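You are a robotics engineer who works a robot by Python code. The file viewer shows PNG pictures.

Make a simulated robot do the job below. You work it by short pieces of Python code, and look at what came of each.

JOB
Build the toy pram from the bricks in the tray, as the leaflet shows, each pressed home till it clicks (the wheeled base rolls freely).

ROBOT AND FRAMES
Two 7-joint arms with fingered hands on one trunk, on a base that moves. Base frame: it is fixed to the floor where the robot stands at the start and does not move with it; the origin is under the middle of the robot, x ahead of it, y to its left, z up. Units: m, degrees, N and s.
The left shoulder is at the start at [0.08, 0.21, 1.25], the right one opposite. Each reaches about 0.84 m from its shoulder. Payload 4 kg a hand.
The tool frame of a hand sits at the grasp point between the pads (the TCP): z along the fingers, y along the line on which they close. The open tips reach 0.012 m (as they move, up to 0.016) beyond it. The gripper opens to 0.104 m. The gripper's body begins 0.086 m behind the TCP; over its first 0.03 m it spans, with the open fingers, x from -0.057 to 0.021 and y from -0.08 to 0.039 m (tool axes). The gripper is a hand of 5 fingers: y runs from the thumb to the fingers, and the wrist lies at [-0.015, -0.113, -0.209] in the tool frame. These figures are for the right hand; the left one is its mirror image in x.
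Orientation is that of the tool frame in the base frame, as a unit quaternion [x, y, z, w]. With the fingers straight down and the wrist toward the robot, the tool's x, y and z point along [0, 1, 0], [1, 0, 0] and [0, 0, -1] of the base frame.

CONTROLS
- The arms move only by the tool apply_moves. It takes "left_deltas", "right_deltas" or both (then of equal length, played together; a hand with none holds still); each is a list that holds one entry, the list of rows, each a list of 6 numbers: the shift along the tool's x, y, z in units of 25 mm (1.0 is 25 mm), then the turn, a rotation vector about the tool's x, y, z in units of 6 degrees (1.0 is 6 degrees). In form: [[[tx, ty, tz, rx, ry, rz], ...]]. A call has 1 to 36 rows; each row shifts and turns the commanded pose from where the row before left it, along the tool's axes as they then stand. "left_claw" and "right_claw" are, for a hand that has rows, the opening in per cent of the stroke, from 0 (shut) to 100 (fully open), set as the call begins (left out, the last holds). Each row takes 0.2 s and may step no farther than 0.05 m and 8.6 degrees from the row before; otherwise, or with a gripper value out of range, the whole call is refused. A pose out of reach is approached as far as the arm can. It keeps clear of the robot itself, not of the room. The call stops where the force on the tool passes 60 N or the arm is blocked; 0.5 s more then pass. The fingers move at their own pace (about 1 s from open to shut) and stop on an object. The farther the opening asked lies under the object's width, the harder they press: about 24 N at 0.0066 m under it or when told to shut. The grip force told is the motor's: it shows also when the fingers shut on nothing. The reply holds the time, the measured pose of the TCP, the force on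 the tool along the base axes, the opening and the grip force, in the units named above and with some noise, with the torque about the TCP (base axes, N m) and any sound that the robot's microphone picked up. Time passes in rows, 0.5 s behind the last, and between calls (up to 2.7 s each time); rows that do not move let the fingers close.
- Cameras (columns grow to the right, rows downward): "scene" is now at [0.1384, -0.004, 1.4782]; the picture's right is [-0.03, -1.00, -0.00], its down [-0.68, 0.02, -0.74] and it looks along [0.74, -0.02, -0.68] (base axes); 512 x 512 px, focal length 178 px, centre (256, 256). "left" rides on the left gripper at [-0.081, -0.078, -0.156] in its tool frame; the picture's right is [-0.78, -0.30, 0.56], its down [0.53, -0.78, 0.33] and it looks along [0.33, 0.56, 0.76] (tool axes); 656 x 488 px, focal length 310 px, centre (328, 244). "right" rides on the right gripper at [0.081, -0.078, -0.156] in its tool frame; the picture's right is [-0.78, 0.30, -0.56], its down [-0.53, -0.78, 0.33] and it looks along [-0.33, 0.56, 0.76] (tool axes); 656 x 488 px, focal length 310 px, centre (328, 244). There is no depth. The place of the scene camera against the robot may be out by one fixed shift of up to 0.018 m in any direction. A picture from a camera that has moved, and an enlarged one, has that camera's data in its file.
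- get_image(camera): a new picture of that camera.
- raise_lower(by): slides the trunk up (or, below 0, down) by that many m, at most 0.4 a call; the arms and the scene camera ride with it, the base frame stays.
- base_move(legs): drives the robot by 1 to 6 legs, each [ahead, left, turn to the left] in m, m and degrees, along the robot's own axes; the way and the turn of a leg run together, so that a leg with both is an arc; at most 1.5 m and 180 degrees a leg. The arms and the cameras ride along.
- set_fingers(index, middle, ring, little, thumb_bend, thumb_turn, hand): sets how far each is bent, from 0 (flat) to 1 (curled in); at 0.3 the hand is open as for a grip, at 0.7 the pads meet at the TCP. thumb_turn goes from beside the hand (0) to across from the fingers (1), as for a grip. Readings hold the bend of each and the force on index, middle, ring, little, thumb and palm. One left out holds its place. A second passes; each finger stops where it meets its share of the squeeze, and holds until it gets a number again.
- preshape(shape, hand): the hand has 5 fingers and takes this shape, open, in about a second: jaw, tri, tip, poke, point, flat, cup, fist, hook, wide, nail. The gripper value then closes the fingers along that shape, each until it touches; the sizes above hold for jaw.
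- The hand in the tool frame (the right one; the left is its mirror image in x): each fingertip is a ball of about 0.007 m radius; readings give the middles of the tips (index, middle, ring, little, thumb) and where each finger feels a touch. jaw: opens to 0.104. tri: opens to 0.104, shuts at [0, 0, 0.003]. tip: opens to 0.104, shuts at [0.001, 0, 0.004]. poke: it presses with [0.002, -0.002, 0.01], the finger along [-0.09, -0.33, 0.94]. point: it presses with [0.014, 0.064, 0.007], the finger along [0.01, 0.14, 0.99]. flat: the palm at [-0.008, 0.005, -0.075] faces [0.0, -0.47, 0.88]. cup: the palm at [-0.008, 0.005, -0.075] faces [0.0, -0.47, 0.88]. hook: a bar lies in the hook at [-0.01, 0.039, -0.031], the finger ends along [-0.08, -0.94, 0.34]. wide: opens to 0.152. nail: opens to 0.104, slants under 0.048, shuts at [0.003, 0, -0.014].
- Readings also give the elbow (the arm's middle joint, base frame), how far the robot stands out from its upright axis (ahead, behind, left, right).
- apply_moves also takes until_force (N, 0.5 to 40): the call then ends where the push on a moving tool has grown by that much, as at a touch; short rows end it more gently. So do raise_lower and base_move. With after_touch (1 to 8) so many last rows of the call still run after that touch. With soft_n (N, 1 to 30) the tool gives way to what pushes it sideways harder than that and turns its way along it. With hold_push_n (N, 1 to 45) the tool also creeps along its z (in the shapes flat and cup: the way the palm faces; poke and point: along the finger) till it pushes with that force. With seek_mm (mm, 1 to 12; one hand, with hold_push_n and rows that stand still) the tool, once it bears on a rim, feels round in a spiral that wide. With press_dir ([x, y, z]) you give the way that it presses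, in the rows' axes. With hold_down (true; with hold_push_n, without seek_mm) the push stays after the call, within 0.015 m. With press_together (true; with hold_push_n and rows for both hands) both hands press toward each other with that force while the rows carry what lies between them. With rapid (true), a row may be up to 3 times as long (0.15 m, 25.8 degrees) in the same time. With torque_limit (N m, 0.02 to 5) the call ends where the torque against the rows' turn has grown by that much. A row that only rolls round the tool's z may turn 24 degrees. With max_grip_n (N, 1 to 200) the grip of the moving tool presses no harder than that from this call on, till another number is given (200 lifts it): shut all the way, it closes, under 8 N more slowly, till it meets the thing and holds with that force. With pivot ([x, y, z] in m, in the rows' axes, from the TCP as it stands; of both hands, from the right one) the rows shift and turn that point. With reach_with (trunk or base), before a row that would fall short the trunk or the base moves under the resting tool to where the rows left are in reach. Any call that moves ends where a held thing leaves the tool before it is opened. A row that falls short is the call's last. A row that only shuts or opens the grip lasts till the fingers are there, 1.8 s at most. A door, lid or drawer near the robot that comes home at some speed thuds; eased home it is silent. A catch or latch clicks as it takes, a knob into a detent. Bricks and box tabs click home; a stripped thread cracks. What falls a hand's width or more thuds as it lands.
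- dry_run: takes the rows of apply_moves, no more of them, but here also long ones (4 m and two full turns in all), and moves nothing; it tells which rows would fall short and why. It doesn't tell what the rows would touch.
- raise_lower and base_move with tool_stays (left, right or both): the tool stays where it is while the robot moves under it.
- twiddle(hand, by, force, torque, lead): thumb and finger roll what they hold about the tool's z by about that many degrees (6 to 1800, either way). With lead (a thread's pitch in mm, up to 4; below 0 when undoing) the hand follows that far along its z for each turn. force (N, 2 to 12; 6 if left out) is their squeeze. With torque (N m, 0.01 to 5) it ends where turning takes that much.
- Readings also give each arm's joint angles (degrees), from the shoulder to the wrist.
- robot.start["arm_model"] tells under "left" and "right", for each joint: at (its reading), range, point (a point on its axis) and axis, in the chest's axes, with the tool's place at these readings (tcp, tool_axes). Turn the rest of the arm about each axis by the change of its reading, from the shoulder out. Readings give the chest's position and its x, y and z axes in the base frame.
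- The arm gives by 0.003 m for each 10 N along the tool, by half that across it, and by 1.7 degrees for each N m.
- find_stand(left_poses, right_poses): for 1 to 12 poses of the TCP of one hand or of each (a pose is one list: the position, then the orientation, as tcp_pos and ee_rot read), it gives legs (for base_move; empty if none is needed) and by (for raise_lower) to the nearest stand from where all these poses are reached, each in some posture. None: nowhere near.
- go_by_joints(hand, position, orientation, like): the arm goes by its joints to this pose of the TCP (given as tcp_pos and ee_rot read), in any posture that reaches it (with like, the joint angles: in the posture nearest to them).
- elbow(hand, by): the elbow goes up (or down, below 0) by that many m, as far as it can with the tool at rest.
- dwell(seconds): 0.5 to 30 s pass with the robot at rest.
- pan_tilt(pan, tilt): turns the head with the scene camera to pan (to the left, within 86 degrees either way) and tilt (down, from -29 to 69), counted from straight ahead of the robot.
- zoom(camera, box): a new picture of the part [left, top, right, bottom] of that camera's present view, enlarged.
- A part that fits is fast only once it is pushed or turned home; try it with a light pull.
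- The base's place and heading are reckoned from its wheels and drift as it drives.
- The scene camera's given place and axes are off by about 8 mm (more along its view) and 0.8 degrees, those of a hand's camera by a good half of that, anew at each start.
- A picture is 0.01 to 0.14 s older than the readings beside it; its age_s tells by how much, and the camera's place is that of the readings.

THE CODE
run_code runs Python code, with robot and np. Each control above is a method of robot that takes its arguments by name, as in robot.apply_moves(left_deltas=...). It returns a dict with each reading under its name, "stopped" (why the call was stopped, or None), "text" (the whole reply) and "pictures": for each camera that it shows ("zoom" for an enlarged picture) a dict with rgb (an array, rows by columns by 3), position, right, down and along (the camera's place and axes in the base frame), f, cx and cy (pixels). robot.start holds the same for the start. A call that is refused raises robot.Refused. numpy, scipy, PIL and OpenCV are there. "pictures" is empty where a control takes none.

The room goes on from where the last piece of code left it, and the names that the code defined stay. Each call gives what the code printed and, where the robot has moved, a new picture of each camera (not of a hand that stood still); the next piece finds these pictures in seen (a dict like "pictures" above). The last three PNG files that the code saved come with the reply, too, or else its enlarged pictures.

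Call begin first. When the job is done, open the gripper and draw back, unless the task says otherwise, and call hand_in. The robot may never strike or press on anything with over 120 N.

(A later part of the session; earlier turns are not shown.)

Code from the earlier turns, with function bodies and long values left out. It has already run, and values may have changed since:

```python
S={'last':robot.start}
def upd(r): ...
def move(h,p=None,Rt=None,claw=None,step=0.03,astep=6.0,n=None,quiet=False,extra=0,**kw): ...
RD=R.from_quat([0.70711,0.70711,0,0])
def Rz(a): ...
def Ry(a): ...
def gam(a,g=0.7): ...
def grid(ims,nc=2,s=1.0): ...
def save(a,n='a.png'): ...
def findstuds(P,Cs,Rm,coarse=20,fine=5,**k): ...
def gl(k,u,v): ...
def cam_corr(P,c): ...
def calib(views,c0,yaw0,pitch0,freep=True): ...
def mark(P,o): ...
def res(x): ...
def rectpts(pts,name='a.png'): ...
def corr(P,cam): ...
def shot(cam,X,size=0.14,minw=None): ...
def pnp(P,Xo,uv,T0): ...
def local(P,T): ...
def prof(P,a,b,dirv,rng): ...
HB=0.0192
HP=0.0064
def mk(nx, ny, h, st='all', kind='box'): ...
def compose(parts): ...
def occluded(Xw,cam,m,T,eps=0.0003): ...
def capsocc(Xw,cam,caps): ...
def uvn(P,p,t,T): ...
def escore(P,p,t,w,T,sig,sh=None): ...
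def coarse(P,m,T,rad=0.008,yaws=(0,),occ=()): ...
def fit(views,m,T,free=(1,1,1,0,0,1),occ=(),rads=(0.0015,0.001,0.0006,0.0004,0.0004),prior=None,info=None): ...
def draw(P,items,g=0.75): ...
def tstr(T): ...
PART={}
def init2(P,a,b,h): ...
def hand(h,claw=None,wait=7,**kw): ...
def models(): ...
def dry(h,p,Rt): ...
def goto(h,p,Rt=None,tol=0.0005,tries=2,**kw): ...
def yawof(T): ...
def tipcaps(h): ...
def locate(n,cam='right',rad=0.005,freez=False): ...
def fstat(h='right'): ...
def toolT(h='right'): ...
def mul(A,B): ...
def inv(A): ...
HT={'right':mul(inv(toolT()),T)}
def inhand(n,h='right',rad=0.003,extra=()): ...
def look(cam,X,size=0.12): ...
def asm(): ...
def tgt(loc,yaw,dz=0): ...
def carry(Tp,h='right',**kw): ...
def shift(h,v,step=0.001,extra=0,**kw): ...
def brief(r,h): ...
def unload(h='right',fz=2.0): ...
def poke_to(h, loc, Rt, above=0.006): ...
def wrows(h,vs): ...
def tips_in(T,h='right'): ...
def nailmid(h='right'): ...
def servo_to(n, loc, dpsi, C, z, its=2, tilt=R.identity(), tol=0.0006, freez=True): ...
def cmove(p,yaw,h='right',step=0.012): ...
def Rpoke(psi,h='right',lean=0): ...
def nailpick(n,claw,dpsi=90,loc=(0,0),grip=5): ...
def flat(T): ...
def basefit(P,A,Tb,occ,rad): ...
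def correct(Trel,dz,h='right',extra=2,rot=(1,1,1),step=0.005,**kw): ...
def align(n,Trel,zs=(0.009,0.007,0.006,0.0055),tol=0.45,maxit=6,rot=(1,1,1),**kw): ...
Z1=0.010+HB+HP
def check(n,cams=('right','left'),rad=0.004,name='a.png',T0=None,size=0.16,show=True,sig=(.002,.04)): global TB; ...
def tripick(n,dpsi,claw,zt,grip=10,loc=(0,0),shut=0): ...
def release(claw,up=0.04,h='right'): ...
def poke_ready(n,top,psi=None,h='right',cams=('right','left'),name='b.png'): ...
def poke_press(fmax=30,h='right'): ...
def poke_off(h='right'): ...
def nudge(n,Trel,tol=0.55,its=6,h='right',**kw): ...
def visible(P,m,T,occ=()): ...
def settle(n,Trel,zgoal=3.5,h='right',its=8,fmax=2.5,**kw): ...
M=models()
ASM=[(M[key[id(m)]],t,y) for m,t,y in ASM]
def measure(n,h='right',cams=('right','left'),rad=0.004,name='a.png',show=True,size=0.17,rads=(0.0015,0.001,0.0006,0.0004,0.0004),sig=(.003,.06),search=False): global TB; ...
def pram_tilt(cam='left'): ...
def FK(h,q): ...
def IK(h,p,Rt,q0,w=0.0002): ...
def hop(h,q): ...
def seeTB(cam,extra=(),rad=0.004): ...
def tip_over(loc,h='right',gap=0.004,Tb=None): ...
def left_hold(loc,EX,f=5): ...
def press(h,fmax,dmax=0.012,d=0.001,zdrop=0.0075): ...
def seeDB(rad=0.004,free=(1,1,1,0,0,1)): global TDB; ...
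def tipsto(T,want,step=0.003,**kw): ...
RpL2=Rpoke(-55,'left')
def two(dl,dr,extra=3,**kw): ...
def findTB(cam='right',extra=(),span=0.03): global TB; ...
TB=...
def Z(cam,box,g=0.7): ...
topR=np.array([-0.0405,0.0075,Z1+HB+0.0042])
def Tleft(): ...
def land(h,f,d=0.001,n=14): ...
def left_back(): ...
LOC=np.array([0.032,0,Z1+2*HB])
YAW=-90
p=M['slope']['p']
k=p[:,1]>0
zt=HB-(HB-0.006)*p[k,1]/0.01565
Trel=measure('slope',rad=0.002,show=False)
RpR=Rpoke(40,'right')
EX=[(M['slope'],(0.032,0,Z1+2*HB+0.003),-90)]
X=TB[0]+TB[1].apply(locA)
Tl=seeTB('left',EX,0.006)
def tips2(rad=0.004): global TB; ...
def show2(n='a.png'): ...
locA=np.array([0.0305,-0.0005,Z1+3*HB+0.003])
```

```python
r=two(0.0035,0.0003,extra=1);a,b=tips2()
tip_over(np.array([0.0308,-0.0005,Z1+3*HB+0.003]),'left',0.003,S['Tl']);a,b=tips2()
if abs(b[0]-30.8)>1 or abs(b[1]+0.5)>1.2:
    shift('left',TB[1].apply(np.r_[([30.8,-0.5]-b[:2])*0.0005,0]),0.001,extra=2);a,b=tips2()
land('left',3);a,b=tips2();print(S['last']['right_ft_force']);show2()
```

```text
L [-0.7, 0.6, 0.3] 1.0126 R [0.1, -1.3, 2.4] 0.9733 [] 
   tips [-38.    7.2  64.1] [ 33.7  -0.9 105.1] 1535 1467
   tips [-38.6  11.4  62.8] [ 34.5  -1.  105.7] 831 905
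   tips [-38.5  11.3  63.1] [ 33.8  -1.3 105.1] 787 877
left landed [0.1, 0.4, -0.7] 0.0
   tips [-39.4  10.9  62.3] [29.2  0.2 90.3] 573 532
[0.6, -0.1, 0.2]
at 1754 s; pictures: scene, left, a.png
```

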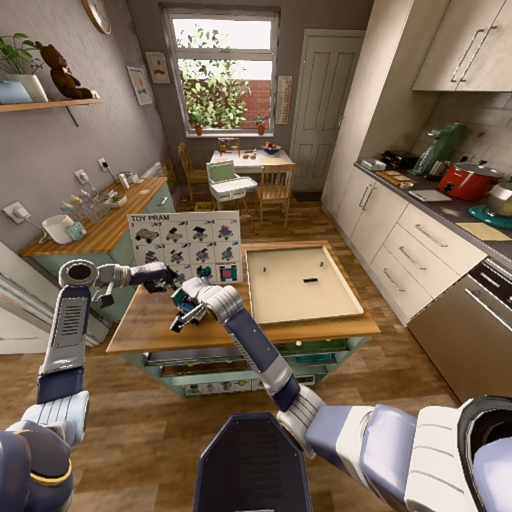

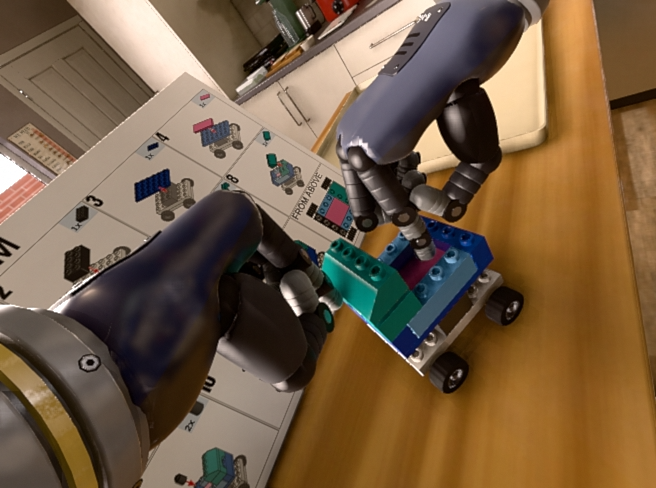

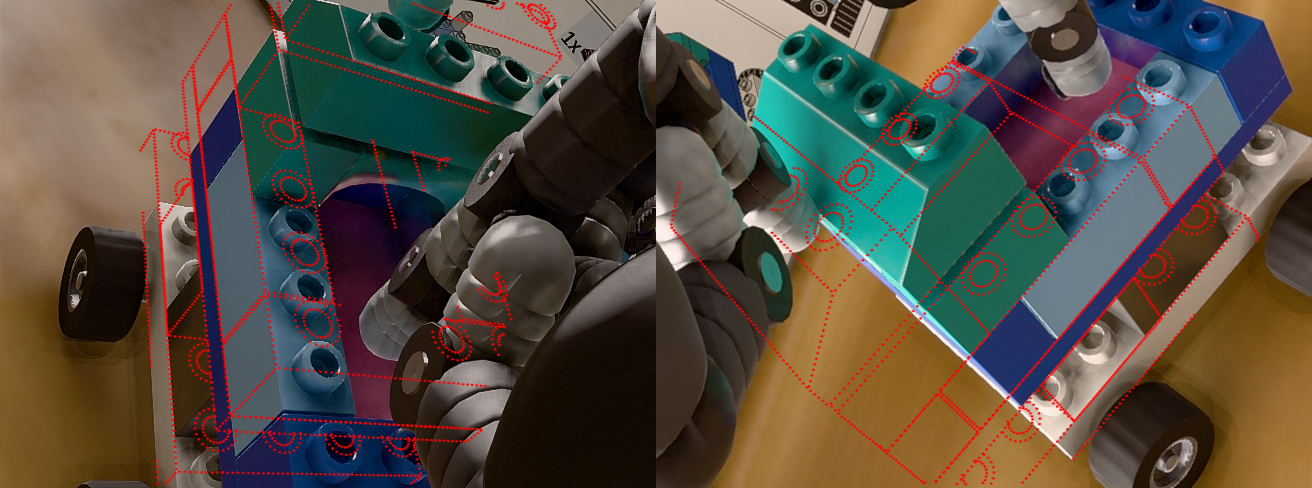

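```python
r=two(0.022,0.006,extra=2)
TB=(TB[0]+TB[1].apply([-0.02,0,0]),TB[1])
findTB('right',EX,0.018);S['dTBleft']=np.zeros(3);a,b=tips2(0.005)
Tq=check('slope',rad=0.002,T0=(LOC+[0,0,0.003],Rz(YAW)))
```

```text
L [-0.7, -0.6, -0.2] 1.0235 R [-0.1, -0.1, 0.9] 0.9775 [] 
right (0.6951 0.1980 0.9078) tilt 0.1 0.0 yaw 62.9 (1674, 0.159)
   tips [-15.2  11.1  67.9] [ 54.5   1.6 113.8] 1398 1730
right (0.6949 0.1977 0.9079) tilt 0.1 0.2 yaw 62.8 (1139, 0.13); left (0.6951 0.1961 0.9071) tilt 0.1 -0.1 yaw 63.3 (1208, 0.139); 
OFF mm [-0.02 -0.16  2.93] deg [-0.2  0.1 -0.2] (704, 0.09)
at 1755 s; pictures: scene, right, left, a.png
```

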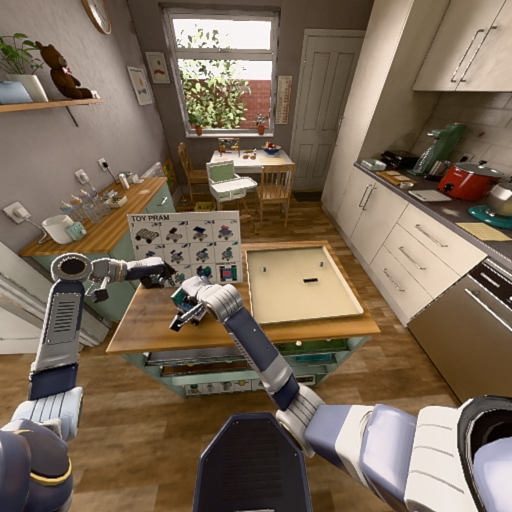

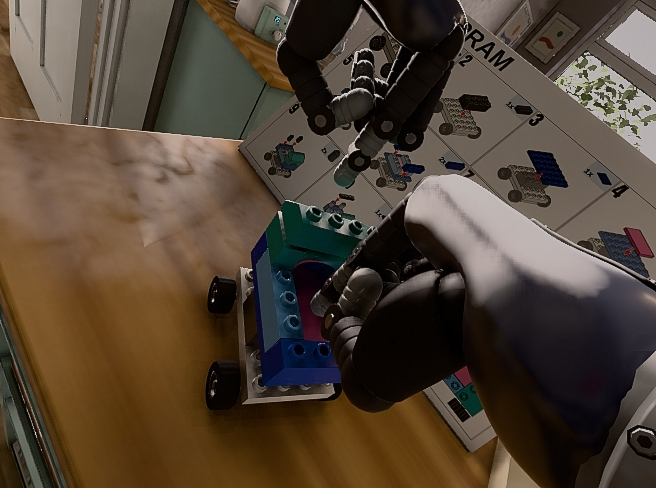

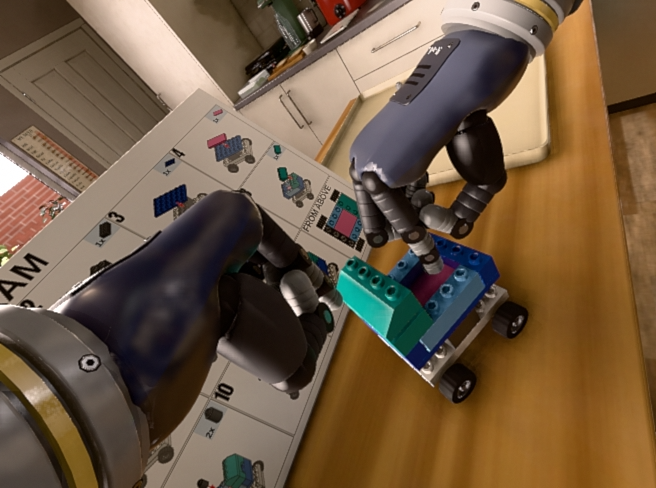

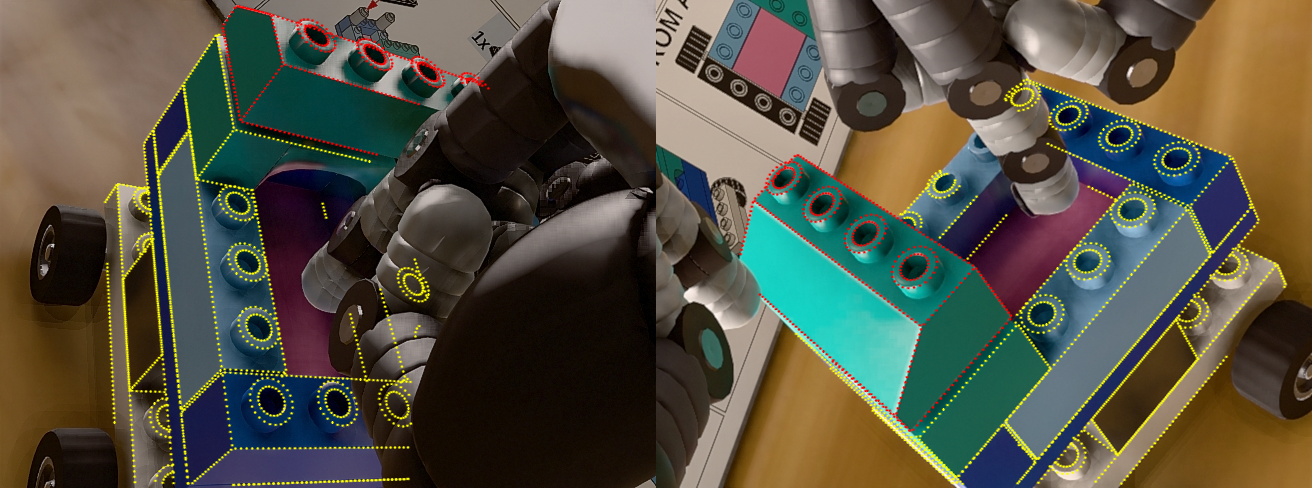

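```python
def tips2(rad=0.004,nmin=1100):
    global TB
    Tb=seeTB('right',EX,0.003);f1=S['fit']
    if f1[0]<nmin*0.8: raise RuntimeError('right fit lost %s'%(f1,))
    TB=Tb;Tl=seeTB('left',EX,rad)
    if S['fit'][0]<nmin: raise RuntimeError('left fit lost %s'%(S['fit'],))
    S['dTBleft']=Tl[0]-TB[0];S['Tl']=Tl;a,b=tips_in(TB)[0],tips_in(Tl,'left')[0];print('   tips',a,b,f1[0],S['fit'][0]);return a,b
RpR=Rpoke(30,'right');locR=np.array([-0.020,0.001,Z1+HP])
X=TB[0]+TB[1].apply(locR)
goto('right',X+[0,0,0.036],RpR,step=0.005,astep=3)
a,b=tips2()
for g in (0.018,0.008,0.003):
    r=tip_over(locR,'right',g);a,b=tips2();print(r['right_finger forces'],r['right_ft_force'])
    if max(r['right_finger forces'])>0.5:break
else:
    land('right',11,0.0015,12);a,b=tips2()
print(S['last']['right_finger forces']);show2()
```

```text
tips [-17.4   7.5  75.3] [ 54.6   1.6 113.5] 1530 1762
   tips [-19.    0.5  67.8] [ 54.6   1.6 113.5] 1608 1760
[0.1, 0.0, 0.0, 0.1, 0.0, 0.0] [0.3, -0.4, -0.8]
   tips [-20.9   0.3  56.1] [ 54.5   1.6 113.5] 1488 1722
[0.0, 0.0, 0.0, 0.0, 0.1, 0.1] [-0.8, -0.1, -0.1]
   tips [-19.9   0.8  53.1] [ 54.5   1.6 113.5] 1485 1682
[0.0, 0.0, 0.0, 0.1, 0.0, 0.1] [-0.2, 0.3, 0.7]
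right landed [-2.6, 2.3, 12.4] 12.5
Traceback (most recent call last):
  File "code168", line 16, in <module>
    land('right',11,0.0015,12);a,b=tips2()
                                   ~~~~~^^
  File "code168", line 4, in tips2
    if f1[0]<nmin*0.8: raise RuntimeError('right fit lost %s'%(f1,))
                       ^^^^^^^^^^^^^^^^^^^^^^^^^^^^^^^^^^^^^^^^^^^^^
RuntimeError: right fit lost (710, 0.131)
at 1772 s; pictures: scene, right, 3921_zoom.png, 3923_zoom.png, 3937_zoom.png
```

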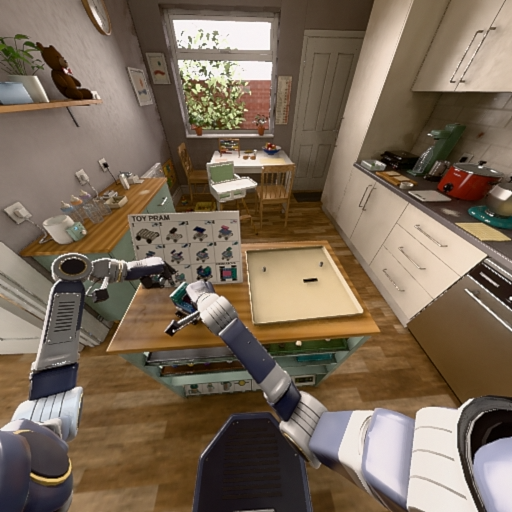

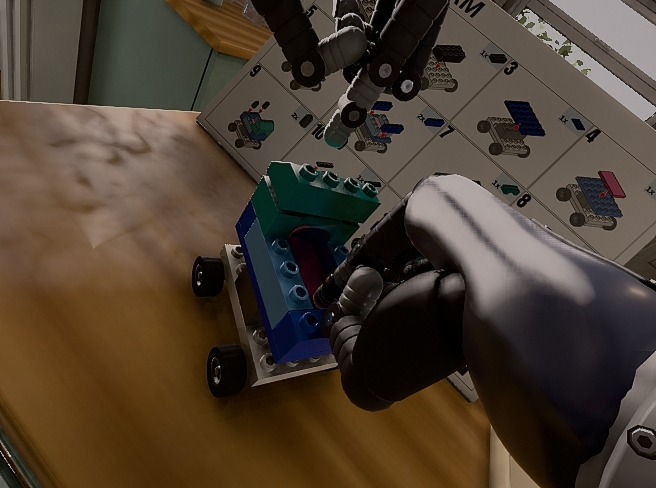

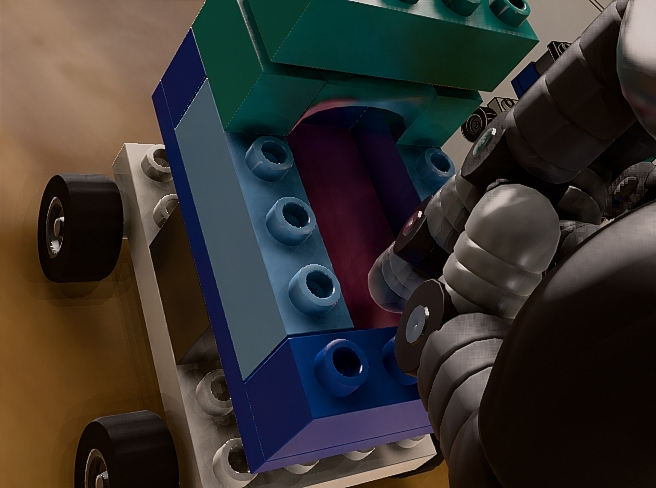

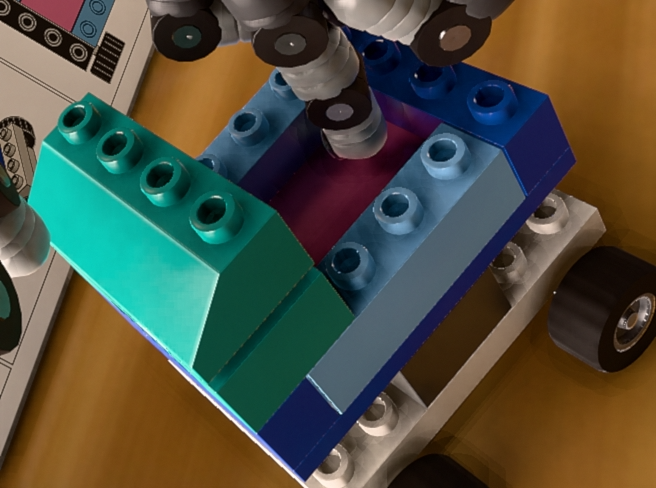

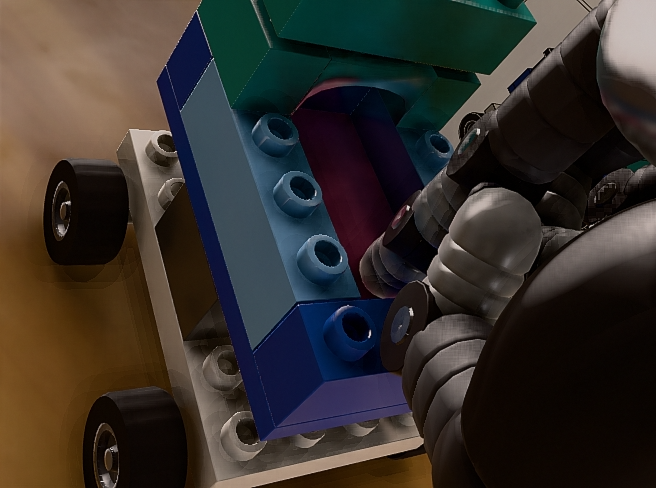

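```python
findTB('right',EX,0.012);a,b=tips2();print(S['last']['right_ft_force'],S['last']['right_finger forces'])
locA=np.array([0.0305,-0.0005,Z1+3*HB+0.003])
for g in (0.011,0.007,0.004):
    tip_over(locA,'left',g,S['Tl']);a,b=tips2()
land('left',3);a,b=tips2();print(S['last']['right_ft_force']);show2()
```

```text
right (0.6984 0.2023 0.9081) tilt 0.0 0.1 yaw 62.9 (1644, 0.168)
   tips [-20.5  -1.7  46. ] [ 48.7   2.1 113.5] 1417 1656
[-2.6, 2.3, 12.4] [12.5, 0.1, 0.0, 0.1, 0.0, 0.0]
   tips [-20.5  -2.1  46. ] [ 30.9  -1.1 114.1] 1420 1383
   tips [-20.4  -2.1  46. ] [ 30.7  -1.  110.3] 1440 1374
   tips [-20.6  -2.   46.1] [ 30.2  -0.4 107. ] 1439 1387
left landed [1.0, 1.1, 1.9] 3.8
   tips [-20.3  -2.2  46.1] [ 30.3   0.3 104.9] 1424 1348
[-2.1, -0.1, 13.2]
at 1780 s; pictures: scene, left, a.png
```

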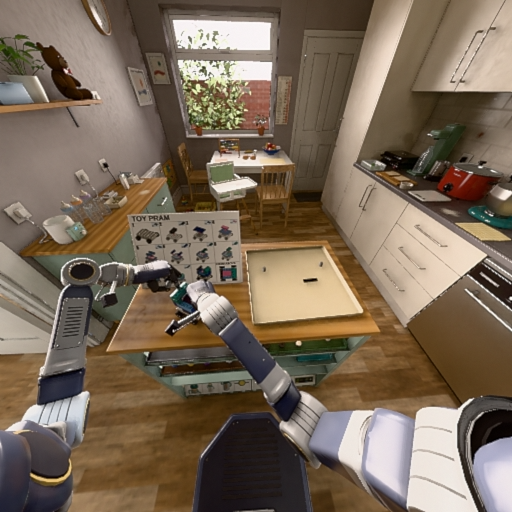

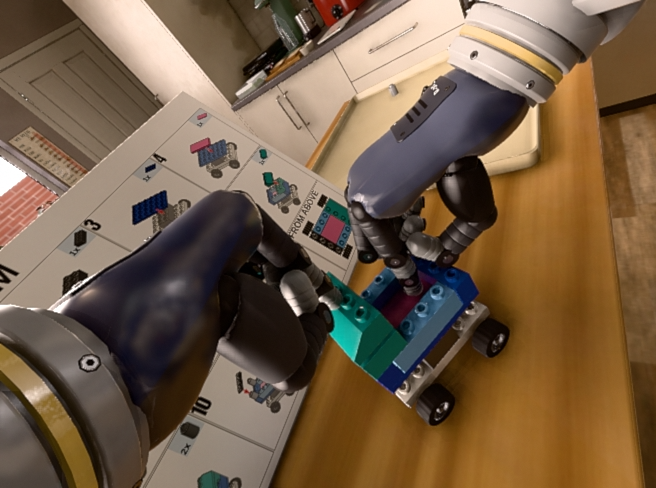

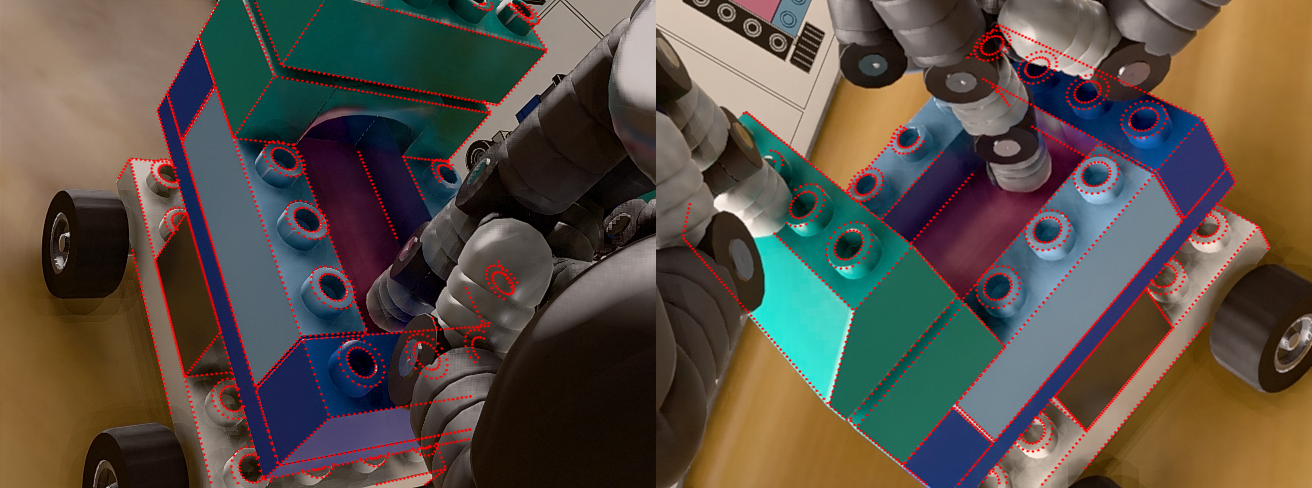

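```python
def mf(h):
    r=S['last'];return np.array(r.get(h+'_mean force') or r[h+'_ft_force'],float)
for i in range(22):
    Fl=TB[1].inv().apply(mf('left'));fr=mf('right')[2]
    e=np.clip((Fl[:2]-[0.8,0])*0.0004,-0.001,0.001)
    r=two(TB[1].apply(np.r_[e,-0.0012]),-0.0008 if fr<max(11,0.48*Fl[2]) else 0,extra=3)
    if S['snd'] or r['stopped'] or mf('left')[2]>28:break
    a,b=tips2();print('      F',TB[1].inv().apply(mf('left')).round(1))
    if b[0]>35 or abs(b[1])>6 or mf('left')[2]<Fl[2]-4:break
Tq=check('slope',rad=0.003)
```

```text
L [1.2, 0.5, 4.2] 1.0132 R [-2.3, 0.7, 12.6] 0.9563 [] 
   tips [-20.7  -1.8  46.5] [ 30.8  -0.  103.6] 1462 1352
      F [1.  0.7 3.6]
L [1.4, 0.9, 5.8] 1.0132 R [-3.1, 0.4, 12.7] 0.9563 [] 
   tips [-20.9  -1.7  46.5] [ 30.8  -0.2 103.6] 1461 1352
      F [ 1.2 -0.1  5.2]
L [0.3, 0.2, 7.0] 1.0131 R [-2.9, 0.3, 12.0] 0.9562 [] 
   tips [-20.2  -1.3  47.4] [ 30.9  -0.1 103.5] 1418 1347
      F [0.5 0.1 6.8]
L [0.3, 1.3, 9.6] 1.0117 R [-2.2, 0.4, 12.0] 0.9563 [] 
   tips [-20.5  -2.   46.8] [ 31.1   0.5 103.5] 1452 1308
      F [ 0.8 -0.4  8.5]
L [0.7, 0.1, 10.3] 1.0113 R [-2.8, -0.3, 11.9] 0.9563 [] 
   tips [-20.4  -2.1  46.8] [ 31.7  -0.5 102.7] 1441 1318
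      F [ 1.3 -0.5 10.7]
L [0.5, 0.7, 10.4] 1.0109 R [-1.7, 0.7, 11.2] 0.9563 [] 
   tips [-20.4  -2.   46.9] [ 31.7  -0.7 102.4] 1439 1337
      F [ 0.4 -0.6 12.1]
L [-1.3, 1.4, 14.5] 1.0103 R [-0.9, -0.2, 11.4] 0.9565 [] 
   tips [-20.4  -2.   46.7] [ 31.5  -0.5 102.6] 1411 1336
      F [ 0.6  0.5 14.5]
L [-1.7, 2.1, 16.0] 1.0109 R [-0.8, -0.5, 10.9] 0.9565 [] 
   tips [-20.2  -2.1  46.4] [ 32.    0.2 101.9] 1346 1290
      F [ 1.   1.  15.7]
L [-3.2, 2.0, 17.1] 1.0098 R [-0.9, -0.9, 11.4] 0.9564 [] 
   tips [-19.9  -1.4  47. ] [ 30.3  -1.8 100.9] 1309 1238
      F [ 0.2  3.6 15.8]
L [-3.0, 2.1, 18.0] 1.0103 R [-0.2, -1.1, 10.8] 0.9568 [] 
   tips [-20.3  -1.7  46.6] [ 30.7  -1.1 100.6] 1319 1263
      F [ 1.   3.5 17.6]
L [-2.4, 1.9, 18.8] 1.0102 R [0.6, -0.6, 11.4] 0.9568 [] 
   tips [-20.6  -1.5  46.7] [ 30.8  -0.9 100.5] 1336 1275
      F [ 0.9  2.8 19.5]
L [-0.8, 1.3, 21.0] 1.0099 R [-0.1, -0.1, 11.4] 0.9569 [] 
   tips [-20.2  -1.8  46.6] [ 30.9  -0.6 100.3] 1265 1284
      F [ 0.4  2.  21.5]
L [1.8, 0.8, 24.9] 1.0082 R [-0.4, -0.7, 11.6] 0.9571 [] 
   tips [-20.2  -1.8  46.8] [ 30.4  -1.2 101.4] 1324 1227
      F [ 1.7 -0.8 23.4]
L [1.6, 0.3, 23.5] 1.0081 R [-1.5, -0.2, 12.0] 0.957 [] 
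   tips [-19.9  -2.3  47.1] [31.1 -0.7 99.6] 1311 1262
      F [ 1.  -1.5 23.9]
L [0.5, 0.8, 25.4] 1.0074 R [0.0, -0.8, 11.5] 0.957 [] 
   tips [-20.5  -1.8  46.8] [31.5 -0.5 99.3] 1309 1244
      F [ 0.6 -0.4 25.5]
L [0.3, 0.4, 27.2] 1.0072 R [-1.0, -0.9, 12.5] 0.9571 [] 
   tips [-20.   -2.2  46.8] [31.8  0.2 99.2] 1343 1273
      F [ 1.  -0.9 26.6]
L [1.1, 1.3, 28.5] 1.0085 R [-0.7, -1.0, 13.6] 0.957 [] 
right (0.6960 0.1994 0.9069) tilt 0.1 0.0 yaw 63.0 (1178, 0.134); left (0.6960 0.1992 0.9064) tilt 0.0 0.2 yaw 63.3 (1062, 0.133); 
OFF mm [0.23 0.02 0.33] deg [ 0.1 -1.4  0.3] (472, 0.079)
at 1801 s; pictures: scene, left, a.png
```

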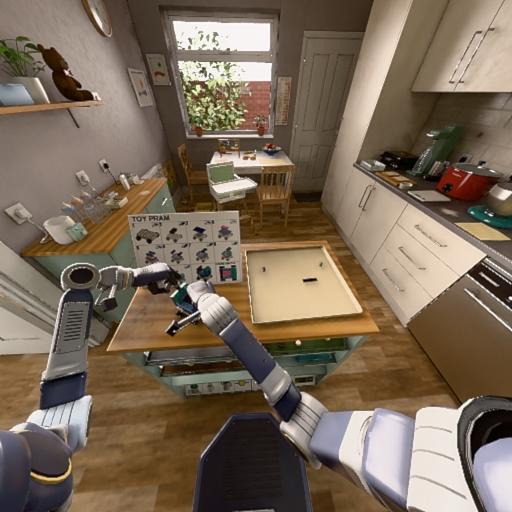

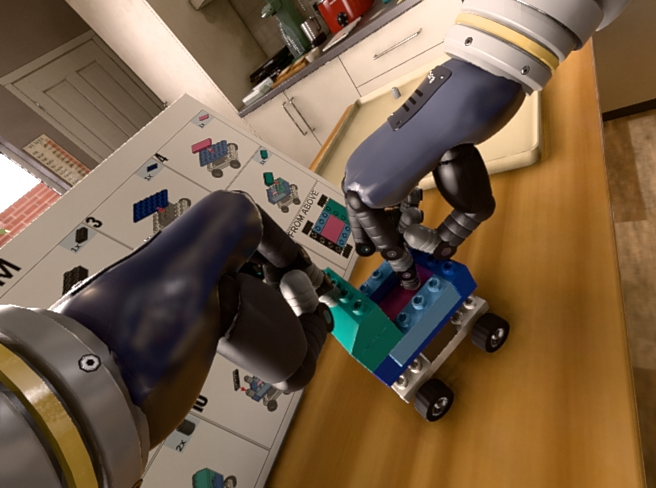

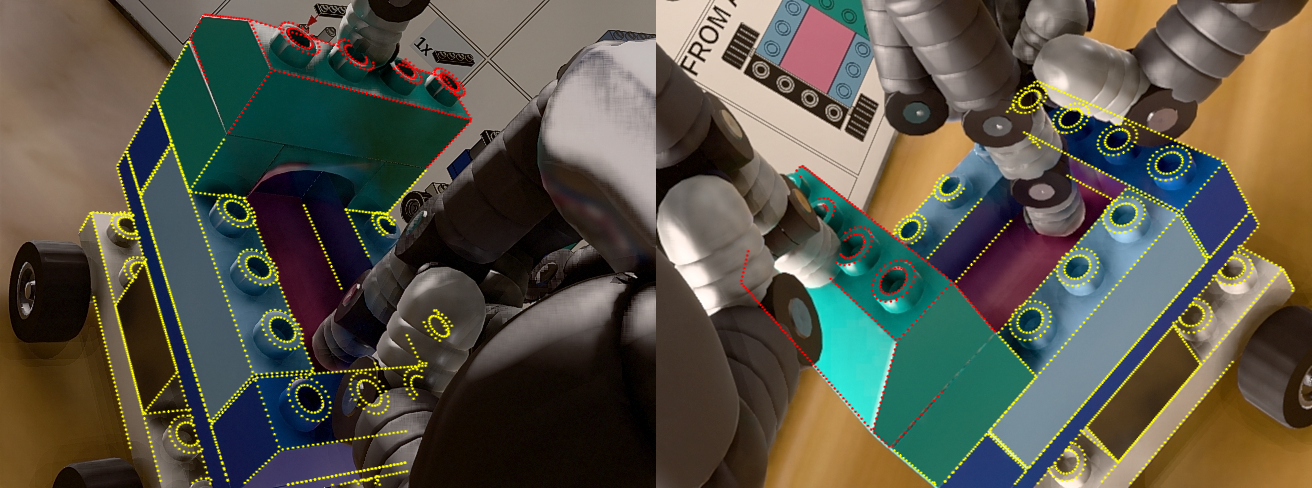

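```python
for i in range(5):
    if mf('right')[2]>17.5 or S['snd']:break
    r=two(0,-0.0012,extra=3)
for i in range(9):
    if S['snd']:break
    Fl=TB[1].inv().apply(mf('left'));fr=mf('right')[2]
    e=np.clip((Fl[:2]-[-2.0,0])*0.0004,-0.001,0.001)
    r=two(TB[1].apply(np.r_[e,-0.001 if Fl[2]<33 else 0]),-0.0008 if fr<max(17,0.56*Fl[2]) else 0,extra=3)
    if S['snd'] or r['stopped']:break
    a,b=tips2(nmin=1000);print('      F',TB[1].inv().apply(mf('left')).round(1))
    if b[0]>35 or abs(b[1])>6 or mf('left')[2]<Fl[2]-4:break
Tq=check('slope',rad=0.003)
```

```text
L [2.2, 1.7, 28.7] 1.0085 R [-2.1, -1.2, 15.5] 0.9569 [] 
L [1.8, 2.5, 28.0] 1.0084 R [-1.5, -0.9, 16.3] 0.957 [] 
L [2.6, 2.4, 27.5] 1.0084 R [-3.6, -2.2, 19.0] 0.9569 [] 
L [2.7, 2.6, 29.5] 1.0075 R [-2.9, -2.9, 18.4] 0.9568 ['heard: click'] 
right (0.6967 0.1990 0.9060) tilt 0.2 0.2 yaw 63.1 (1160, 0.137); left (0.6956 0.1994 0.9064) tilt 0.0 0.2 yaw 63.4 (1046, 0.13); 
OFF mm [0.29 0.09 0.06] deg [ 0.3 -0.8  0.4] (355, 0.089)
at 1805 s; pictures: scene, a.png
```

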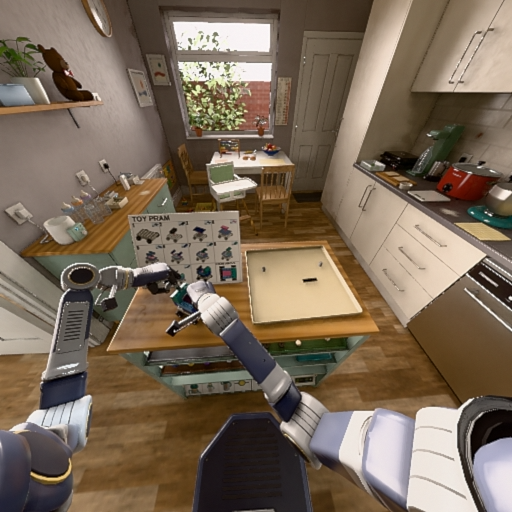

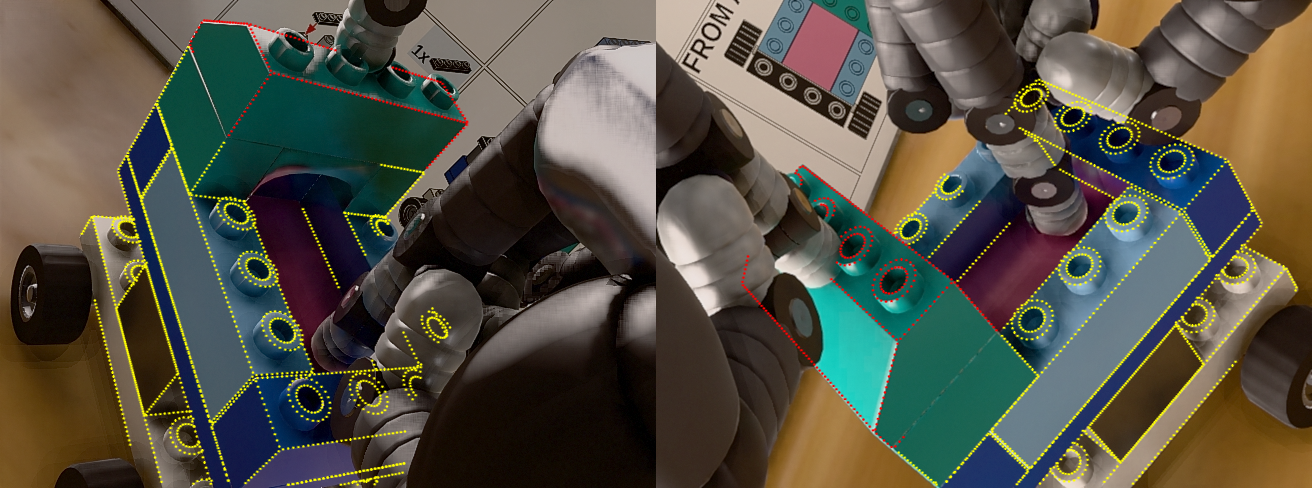

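```python
def ease_off(n=16):
    for i in range(n):
        Fl=mf('left');Fr=mf('right')
        if Fl[2]<1.2 and Fr[2]<1.2:break
        dl=np.r_[np.clip(Fl[:2]*0.0003,-0.001,0.001),0.0025 if Fl[2]>1.2 else 0.001]
        dr=np.r_[np.clip(Fr[:2]*0.0003,-0.001,0.001),0.0016 if Fr[2]>0.62*Fl[2]+2 or Fl[2]<1.2 else 0]
        r=two(dl,dr,extra=3)
ease_off(22)
r=two(0.012,0.012,extra=0);r=two(0.01,0.016,extra=0)
ASM.append((M['slope'],(0.032,0,Z1+2*HB),-90));EX=[]
r=shift('right',TB[1].apply([-0.03,0,0.035]),0.012)
left_back()
findTB('right',(),0.012)
Pl=look('left',TB[0]+[0,0,0.045],0.15);save(gam(Pl['rgb'],0.7))
```

```text
L [0.0, -0.4, 26.0] 1.0071 R [-2.9, 0.4, 16.8] 0.9566 [] 
L [-0.6, -0.5, 21.8] 1.0066 R [1.3, -0.7, 17.8] 0.9566 [] 
L [-3.3, -0.4, 15.9] 1.0067 R [1.9, 0.6, 15.4] 0.9566 [] 
L [-2.4, -0.3, 12.1] 1.0089 R [0.9, 0.3, 14.9] 0.9565 [] 
L [-0.6, 1.2, 8.5] 1.009 R [-0.3, -0.5, 13.9] 0.9566 [] 
L [0.4, 0.6, 3.8] 1.0076 R [-1.7, -1.1, 11.7] 0.9567 [] 
L [-0.1, 0.6, 0.2] 1.0095 R [-1.6, 0.2, 9.7] 0.9566 [] 
L [0.4, 0.2, 1.0] 1.0096 R [0.0, -0.8, 6.7] 0.9567 [] 
L [0.2, 0.3, 0.4] 1.01 R [0.0, -0.8, 6.1] 0.9568 [] 
L [0.8, 0.2, -0.3] 1.0107 R [-0.9, 0.5, 4.1] 0.9569 [] 
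L [-0.1, 0.2, 0.0] 1.0121 R [0.8, -0.4, 2.4] 0.9576 [] 
L [0.0, -0.3, -1.2] 1.013 R [0.7, 1.2, 0.0] 0.9573 [] 
L [0.1, -0.4, 0.9] 1.0265 R [0.2, -0.4, -0.2] 0.9696 [] 
L [0.2, 1.0, 0.0] 1.034 R [-0.4, -1.1, -0.3] 0.9854 [] 
right (0.6963 0.1987 0.9071) tilt 0.0 0.3 yaw 63.3 (2321, 0.151)
at 1829 s; pictures: scene, right, left, a.png
```

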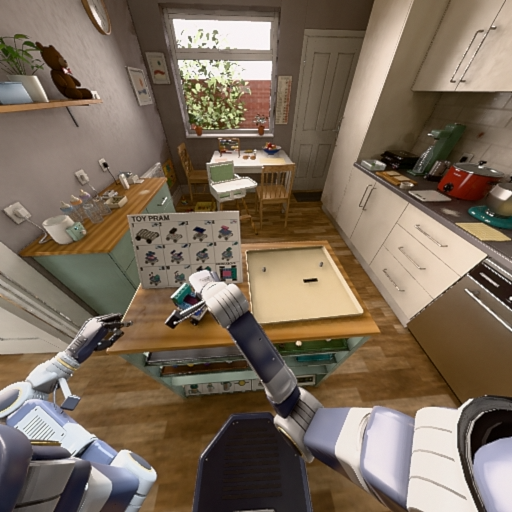

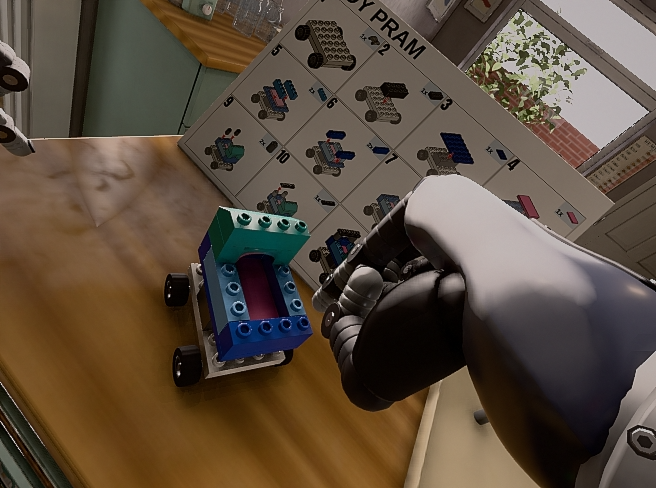

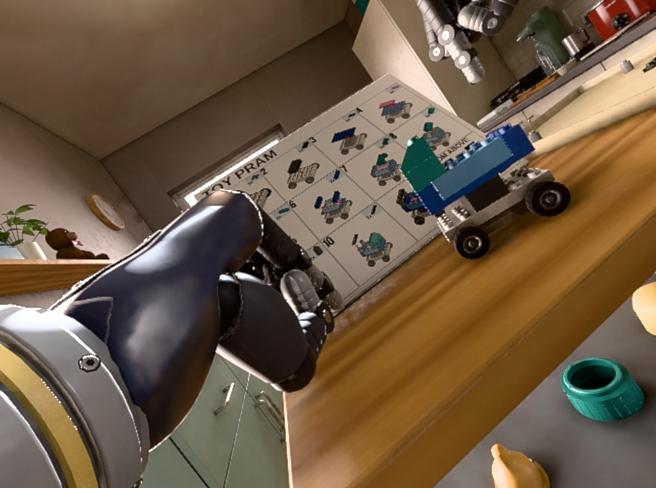

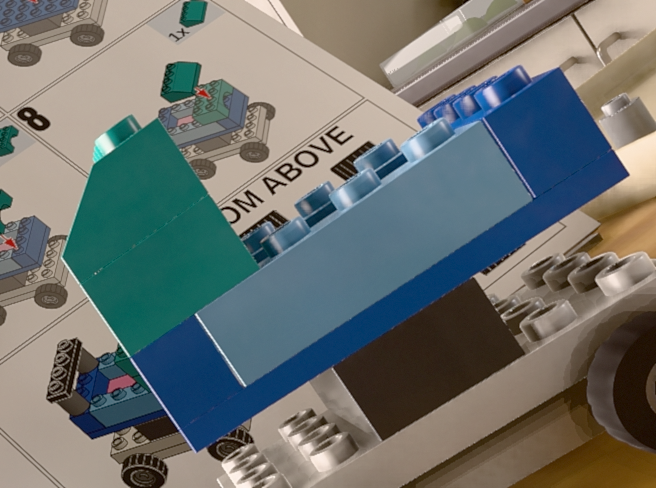

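```python
move('right',[0.70,0.02,1.02],Rz(30)*RD,quiet=True)
move('right',[0.78,-0.08,1.0],Rz(30)*RD,quiet=True)
upd(robot.preshape(shape='tri',hand='right'))
T=PART['r1'][1];print(dry('right',T[0]+[0,0,0.02],Rz(30)*RD))
move('right',T[0]+[0,0,0.07],Rz(30)*RD,claw=32,max_grip_n=12,extra=4,quiet=True)
P,m,T=locate('r1',rad=0.008);fstat();save(draw(P,[(m,T)]))
```

```text
every row is in reach
r1 (0.8885 -0.0774 0.8890) tilt 0.0 0.0 yaw 0.0 (147, 0.102)
  fingers [0.0, 0.0, 0.0, 0.0, 0.1, 0.0] w 0.0329 g 0.1 tips [[7.5, 22.8, 3.4], [-8.8, 23.1, 3.1], [-0.2, -23.8, 2.4]]
at 1835 s; pictures: scene, right, a.png
```

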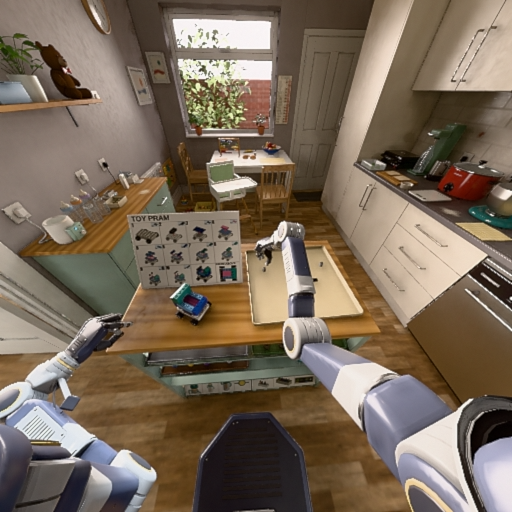

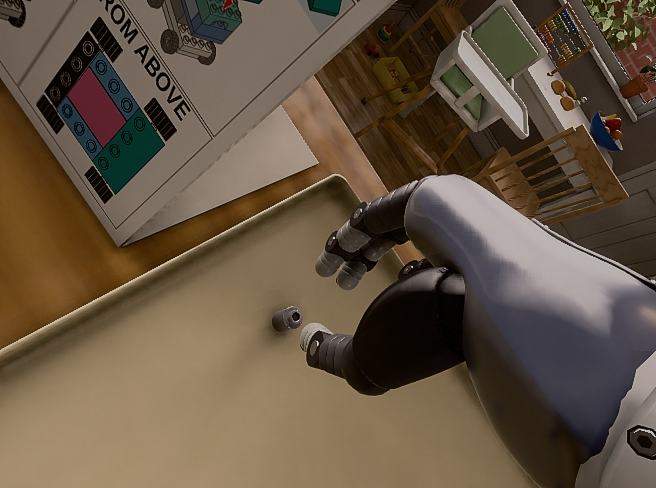

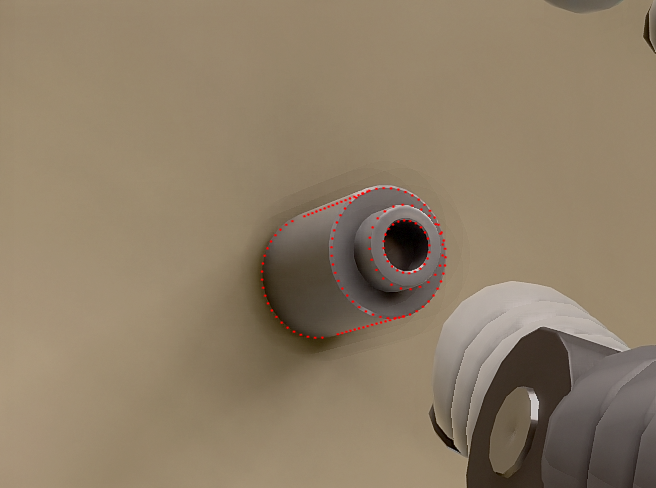

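```python
def roundpick(n,psi,zt=0.0175,claw=32):
    C=np.array([-0.0004,-0.001,0])
    P,m,T=servo_to(n,(0,0),psi,C,0.038,its=2,freez=False)
    P,m,T=servo_to(n,(0,0),psi,C,0.028,its=2,freez=False)
    r=shift('right',[0,0,zt+0.002-0.028],0.002,until_force=3,extra=2);brief(r,'right')
    P,m,T=locate(n,rad=0.003);e=mul(inv(toolT()),T)[0];print('part in tool',(e*1000).round(1))
    d=toolT()[1].apply([e[0]-C[0],e[1]-C[1],0])*0.6+[0,0,zt-e[2]]
    r=shift('right',d,0.001,until_force=3,extra=2)
    P,m,T=locate(n,rad=0.003);e=mul(inv(toolT()),T)[0];print('part in tool',(e*1000).round(1))
    r=hand('right',3,wait=10,max_grip_n=3);fstat()
    r=hand('right',None,wait=4,max_grip_n=6);fstat()
    P,m,T=locate(n,rad=0.003);print(tips_in(T));HT['right']=mul(inv(toolT()),T)
    r=shift('right',[0,0,0.012],0.004,extra=1);brief(r,'right')
    P,m,T=inhand(n,rad=0.002);return P,m,T
P,m,T=roundpick('r1',30);save(draw(P,[(m,T)]))
```

```text
r1 (0.8885 -0.0774 0.8890) tilt 0.0 0.0 yaw 0.0 (146, 0.1)
  err [  1.8  -1.7 -29.1]
r1 (0.8864 -0.0778 0.8890) tilt 0.0 0.0 yaw 0.0 (145, 0.091)
  err [-1.5 -0.4 -1.3]
r1 (0.8879 -0.0781 0.8890) tilt 0.0 0.0 yaw 0.0 (145, 0.093)
  err [0.9 0.2 0.4]
r1 (0.8879 -0.0782 0.8890) tilt 0.0 0.0 yaw 0.0 (148, 0.095)
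  err [ 0.9  0.2 -9.6]
r1 (0.8875 -0.0765 0.8890) tilt 0.0 0.0 yaw 0.0 (146, 0.112)
  err [ 0.4 -1.3 -1.9]
r1 (0.8872 -0.0763 0.8890) tilt 0.0 0.0 yaw 0.0 (149, 0.139)
  err [-0.4  0.8  1.7]
right t 1840.5 pos [0.889, -0.0767, 0.9079] F [1.4, 0.6, -1.0] w 0.0329 g 0.0 stop: 
r1 (0.8880 -0.0784 0.8890) tilt 0.0 0.0 yaw 0.0 (149, 0.103)
part in tool [-0.3 -1.3 18.8]
r1 (0.8884 -0.0775 0.8890) tilt 0.0 0.0 yaw 0.0 (149, 0.123)
part in tool [ 0.3 -1.2 17.5]
  fingers [1.4, 0.7, 0.0, 0.0, 2.2, 0.0] w 0.0105 g 2.6 tips [[8.9, 13.0, 3.7], [-8.9, 11.7, 3.7], [0.4, -12.8, 3.6]]
  fingers [3.1, 1.8, 0.1, 0.0, 4.8, 0.0] w 0.0105 g 6.1 tips [[9.1, 12.0, 4.5], [-9.4, 11.9, 2.9], [1.1, -10.6, 2.8]]
r1 (0.8919 -0.0761 0.8890) tilt 0.0 0.0 yaw 0.0 (78, 0.138)
[[  3.3  12.4  13.1]
 [ 12.5  -3.7  14.7]
 [-12.3  -5.8  14.9]]
right t 1846.3 pos [0.8894, -0.0782, 0.9176] F [0.4, -0.4, 0.7] w 0.0105 g 6.0 stop: 
held (0.8905 -0.0761 0.8973) tilt 0.1 2.5 yaw 0.0 (82, 0.054) in tool [-0.4  3.1 19.3]
at 1846 s; pictures: scene, right, a.png
```

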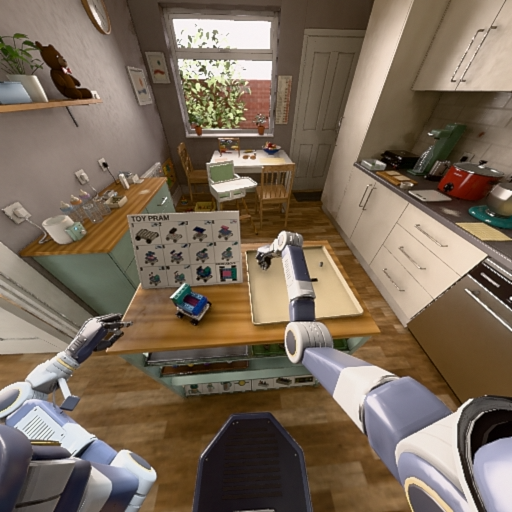

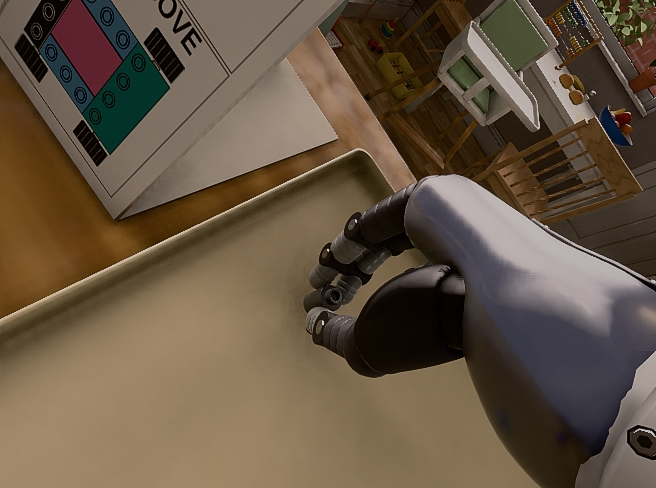

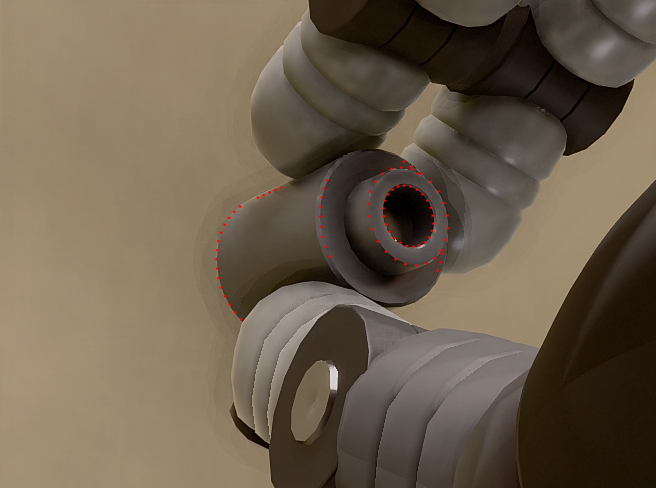

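```python
r=hand('right',None,wait=2,max_grip_n=5)
LOC=np.array([-0.040,-0.024,Z1+HB]);YAW=-30
yw=yawof(TB)+YAW
cmove([0.86,-0.08,0.95],0,step=0.015);cmove([0.72,-0.04,0.99],yw,step=0.02)
P,m,T=inhand('r1',rad=0.002);fstat()
cmove([0.69,0.10,1.0],yw,step=0.02)
Tp=tgt(LOC,YAW,0.035);cmove(Tp[0],yw)
P,m,T=inhand('r1',rad=0.002);fstat()
findTB('right',(),0.006)
carry(tgt(LOC,YAW,0.016))
Trel=measure('r1',rad=0.004)
```

```text
held (0.7208 -0.0387 0.9901) tilt 1.9 -0.9 yaw 33.6 (87, 0.045) in tool [ 0.2  3.1 18.8]
  fingers [2.8, 1.5, 0.0, 0.0, 4.0, 0.0] w 0.0089 g 5.0 tips [[9.1, 12.0, 4.5], [-9.0, 12.7, 4.0], [0.4, -11.8, 3.2]]
held (0.6984 0.1517 0.9953) tilt -0.4 -0.1 yaw 33.5 (87, 0.069) in tool [ 0.4  3.3 19.3]
  fingers [2.9, 1.9, 0.0, 0.0, 4.2, 0.0] w 0.0085 g 5.0 tips [[9.0, 13.4, 3.8], [-9.1, 10.8, 4.0], [1.3, -12.0, 3.1]]
right (0.6962 0.1983 0.9065) tilt 0.1 0.3 yaw 63.3 (2086, 0.154)
right (0.6956 0.1988 0.9068) tilt 0.2 0.3 yaw 63.2 (1682, 0.076); left (0.6972 0.1976 0.9062) tilt 0.1 0.3 yaw 63.5 (910, 0.068); 
OFF [-0.51  0.77 15.33] deg [-0.9  1.1  0.2] (one cam [-0.5  0.8 15.4] ) in tool [ 0.  3. 19.] [-179.    -1.6  120. ]
at 1857 s; pictures: scene, right, a.png
```

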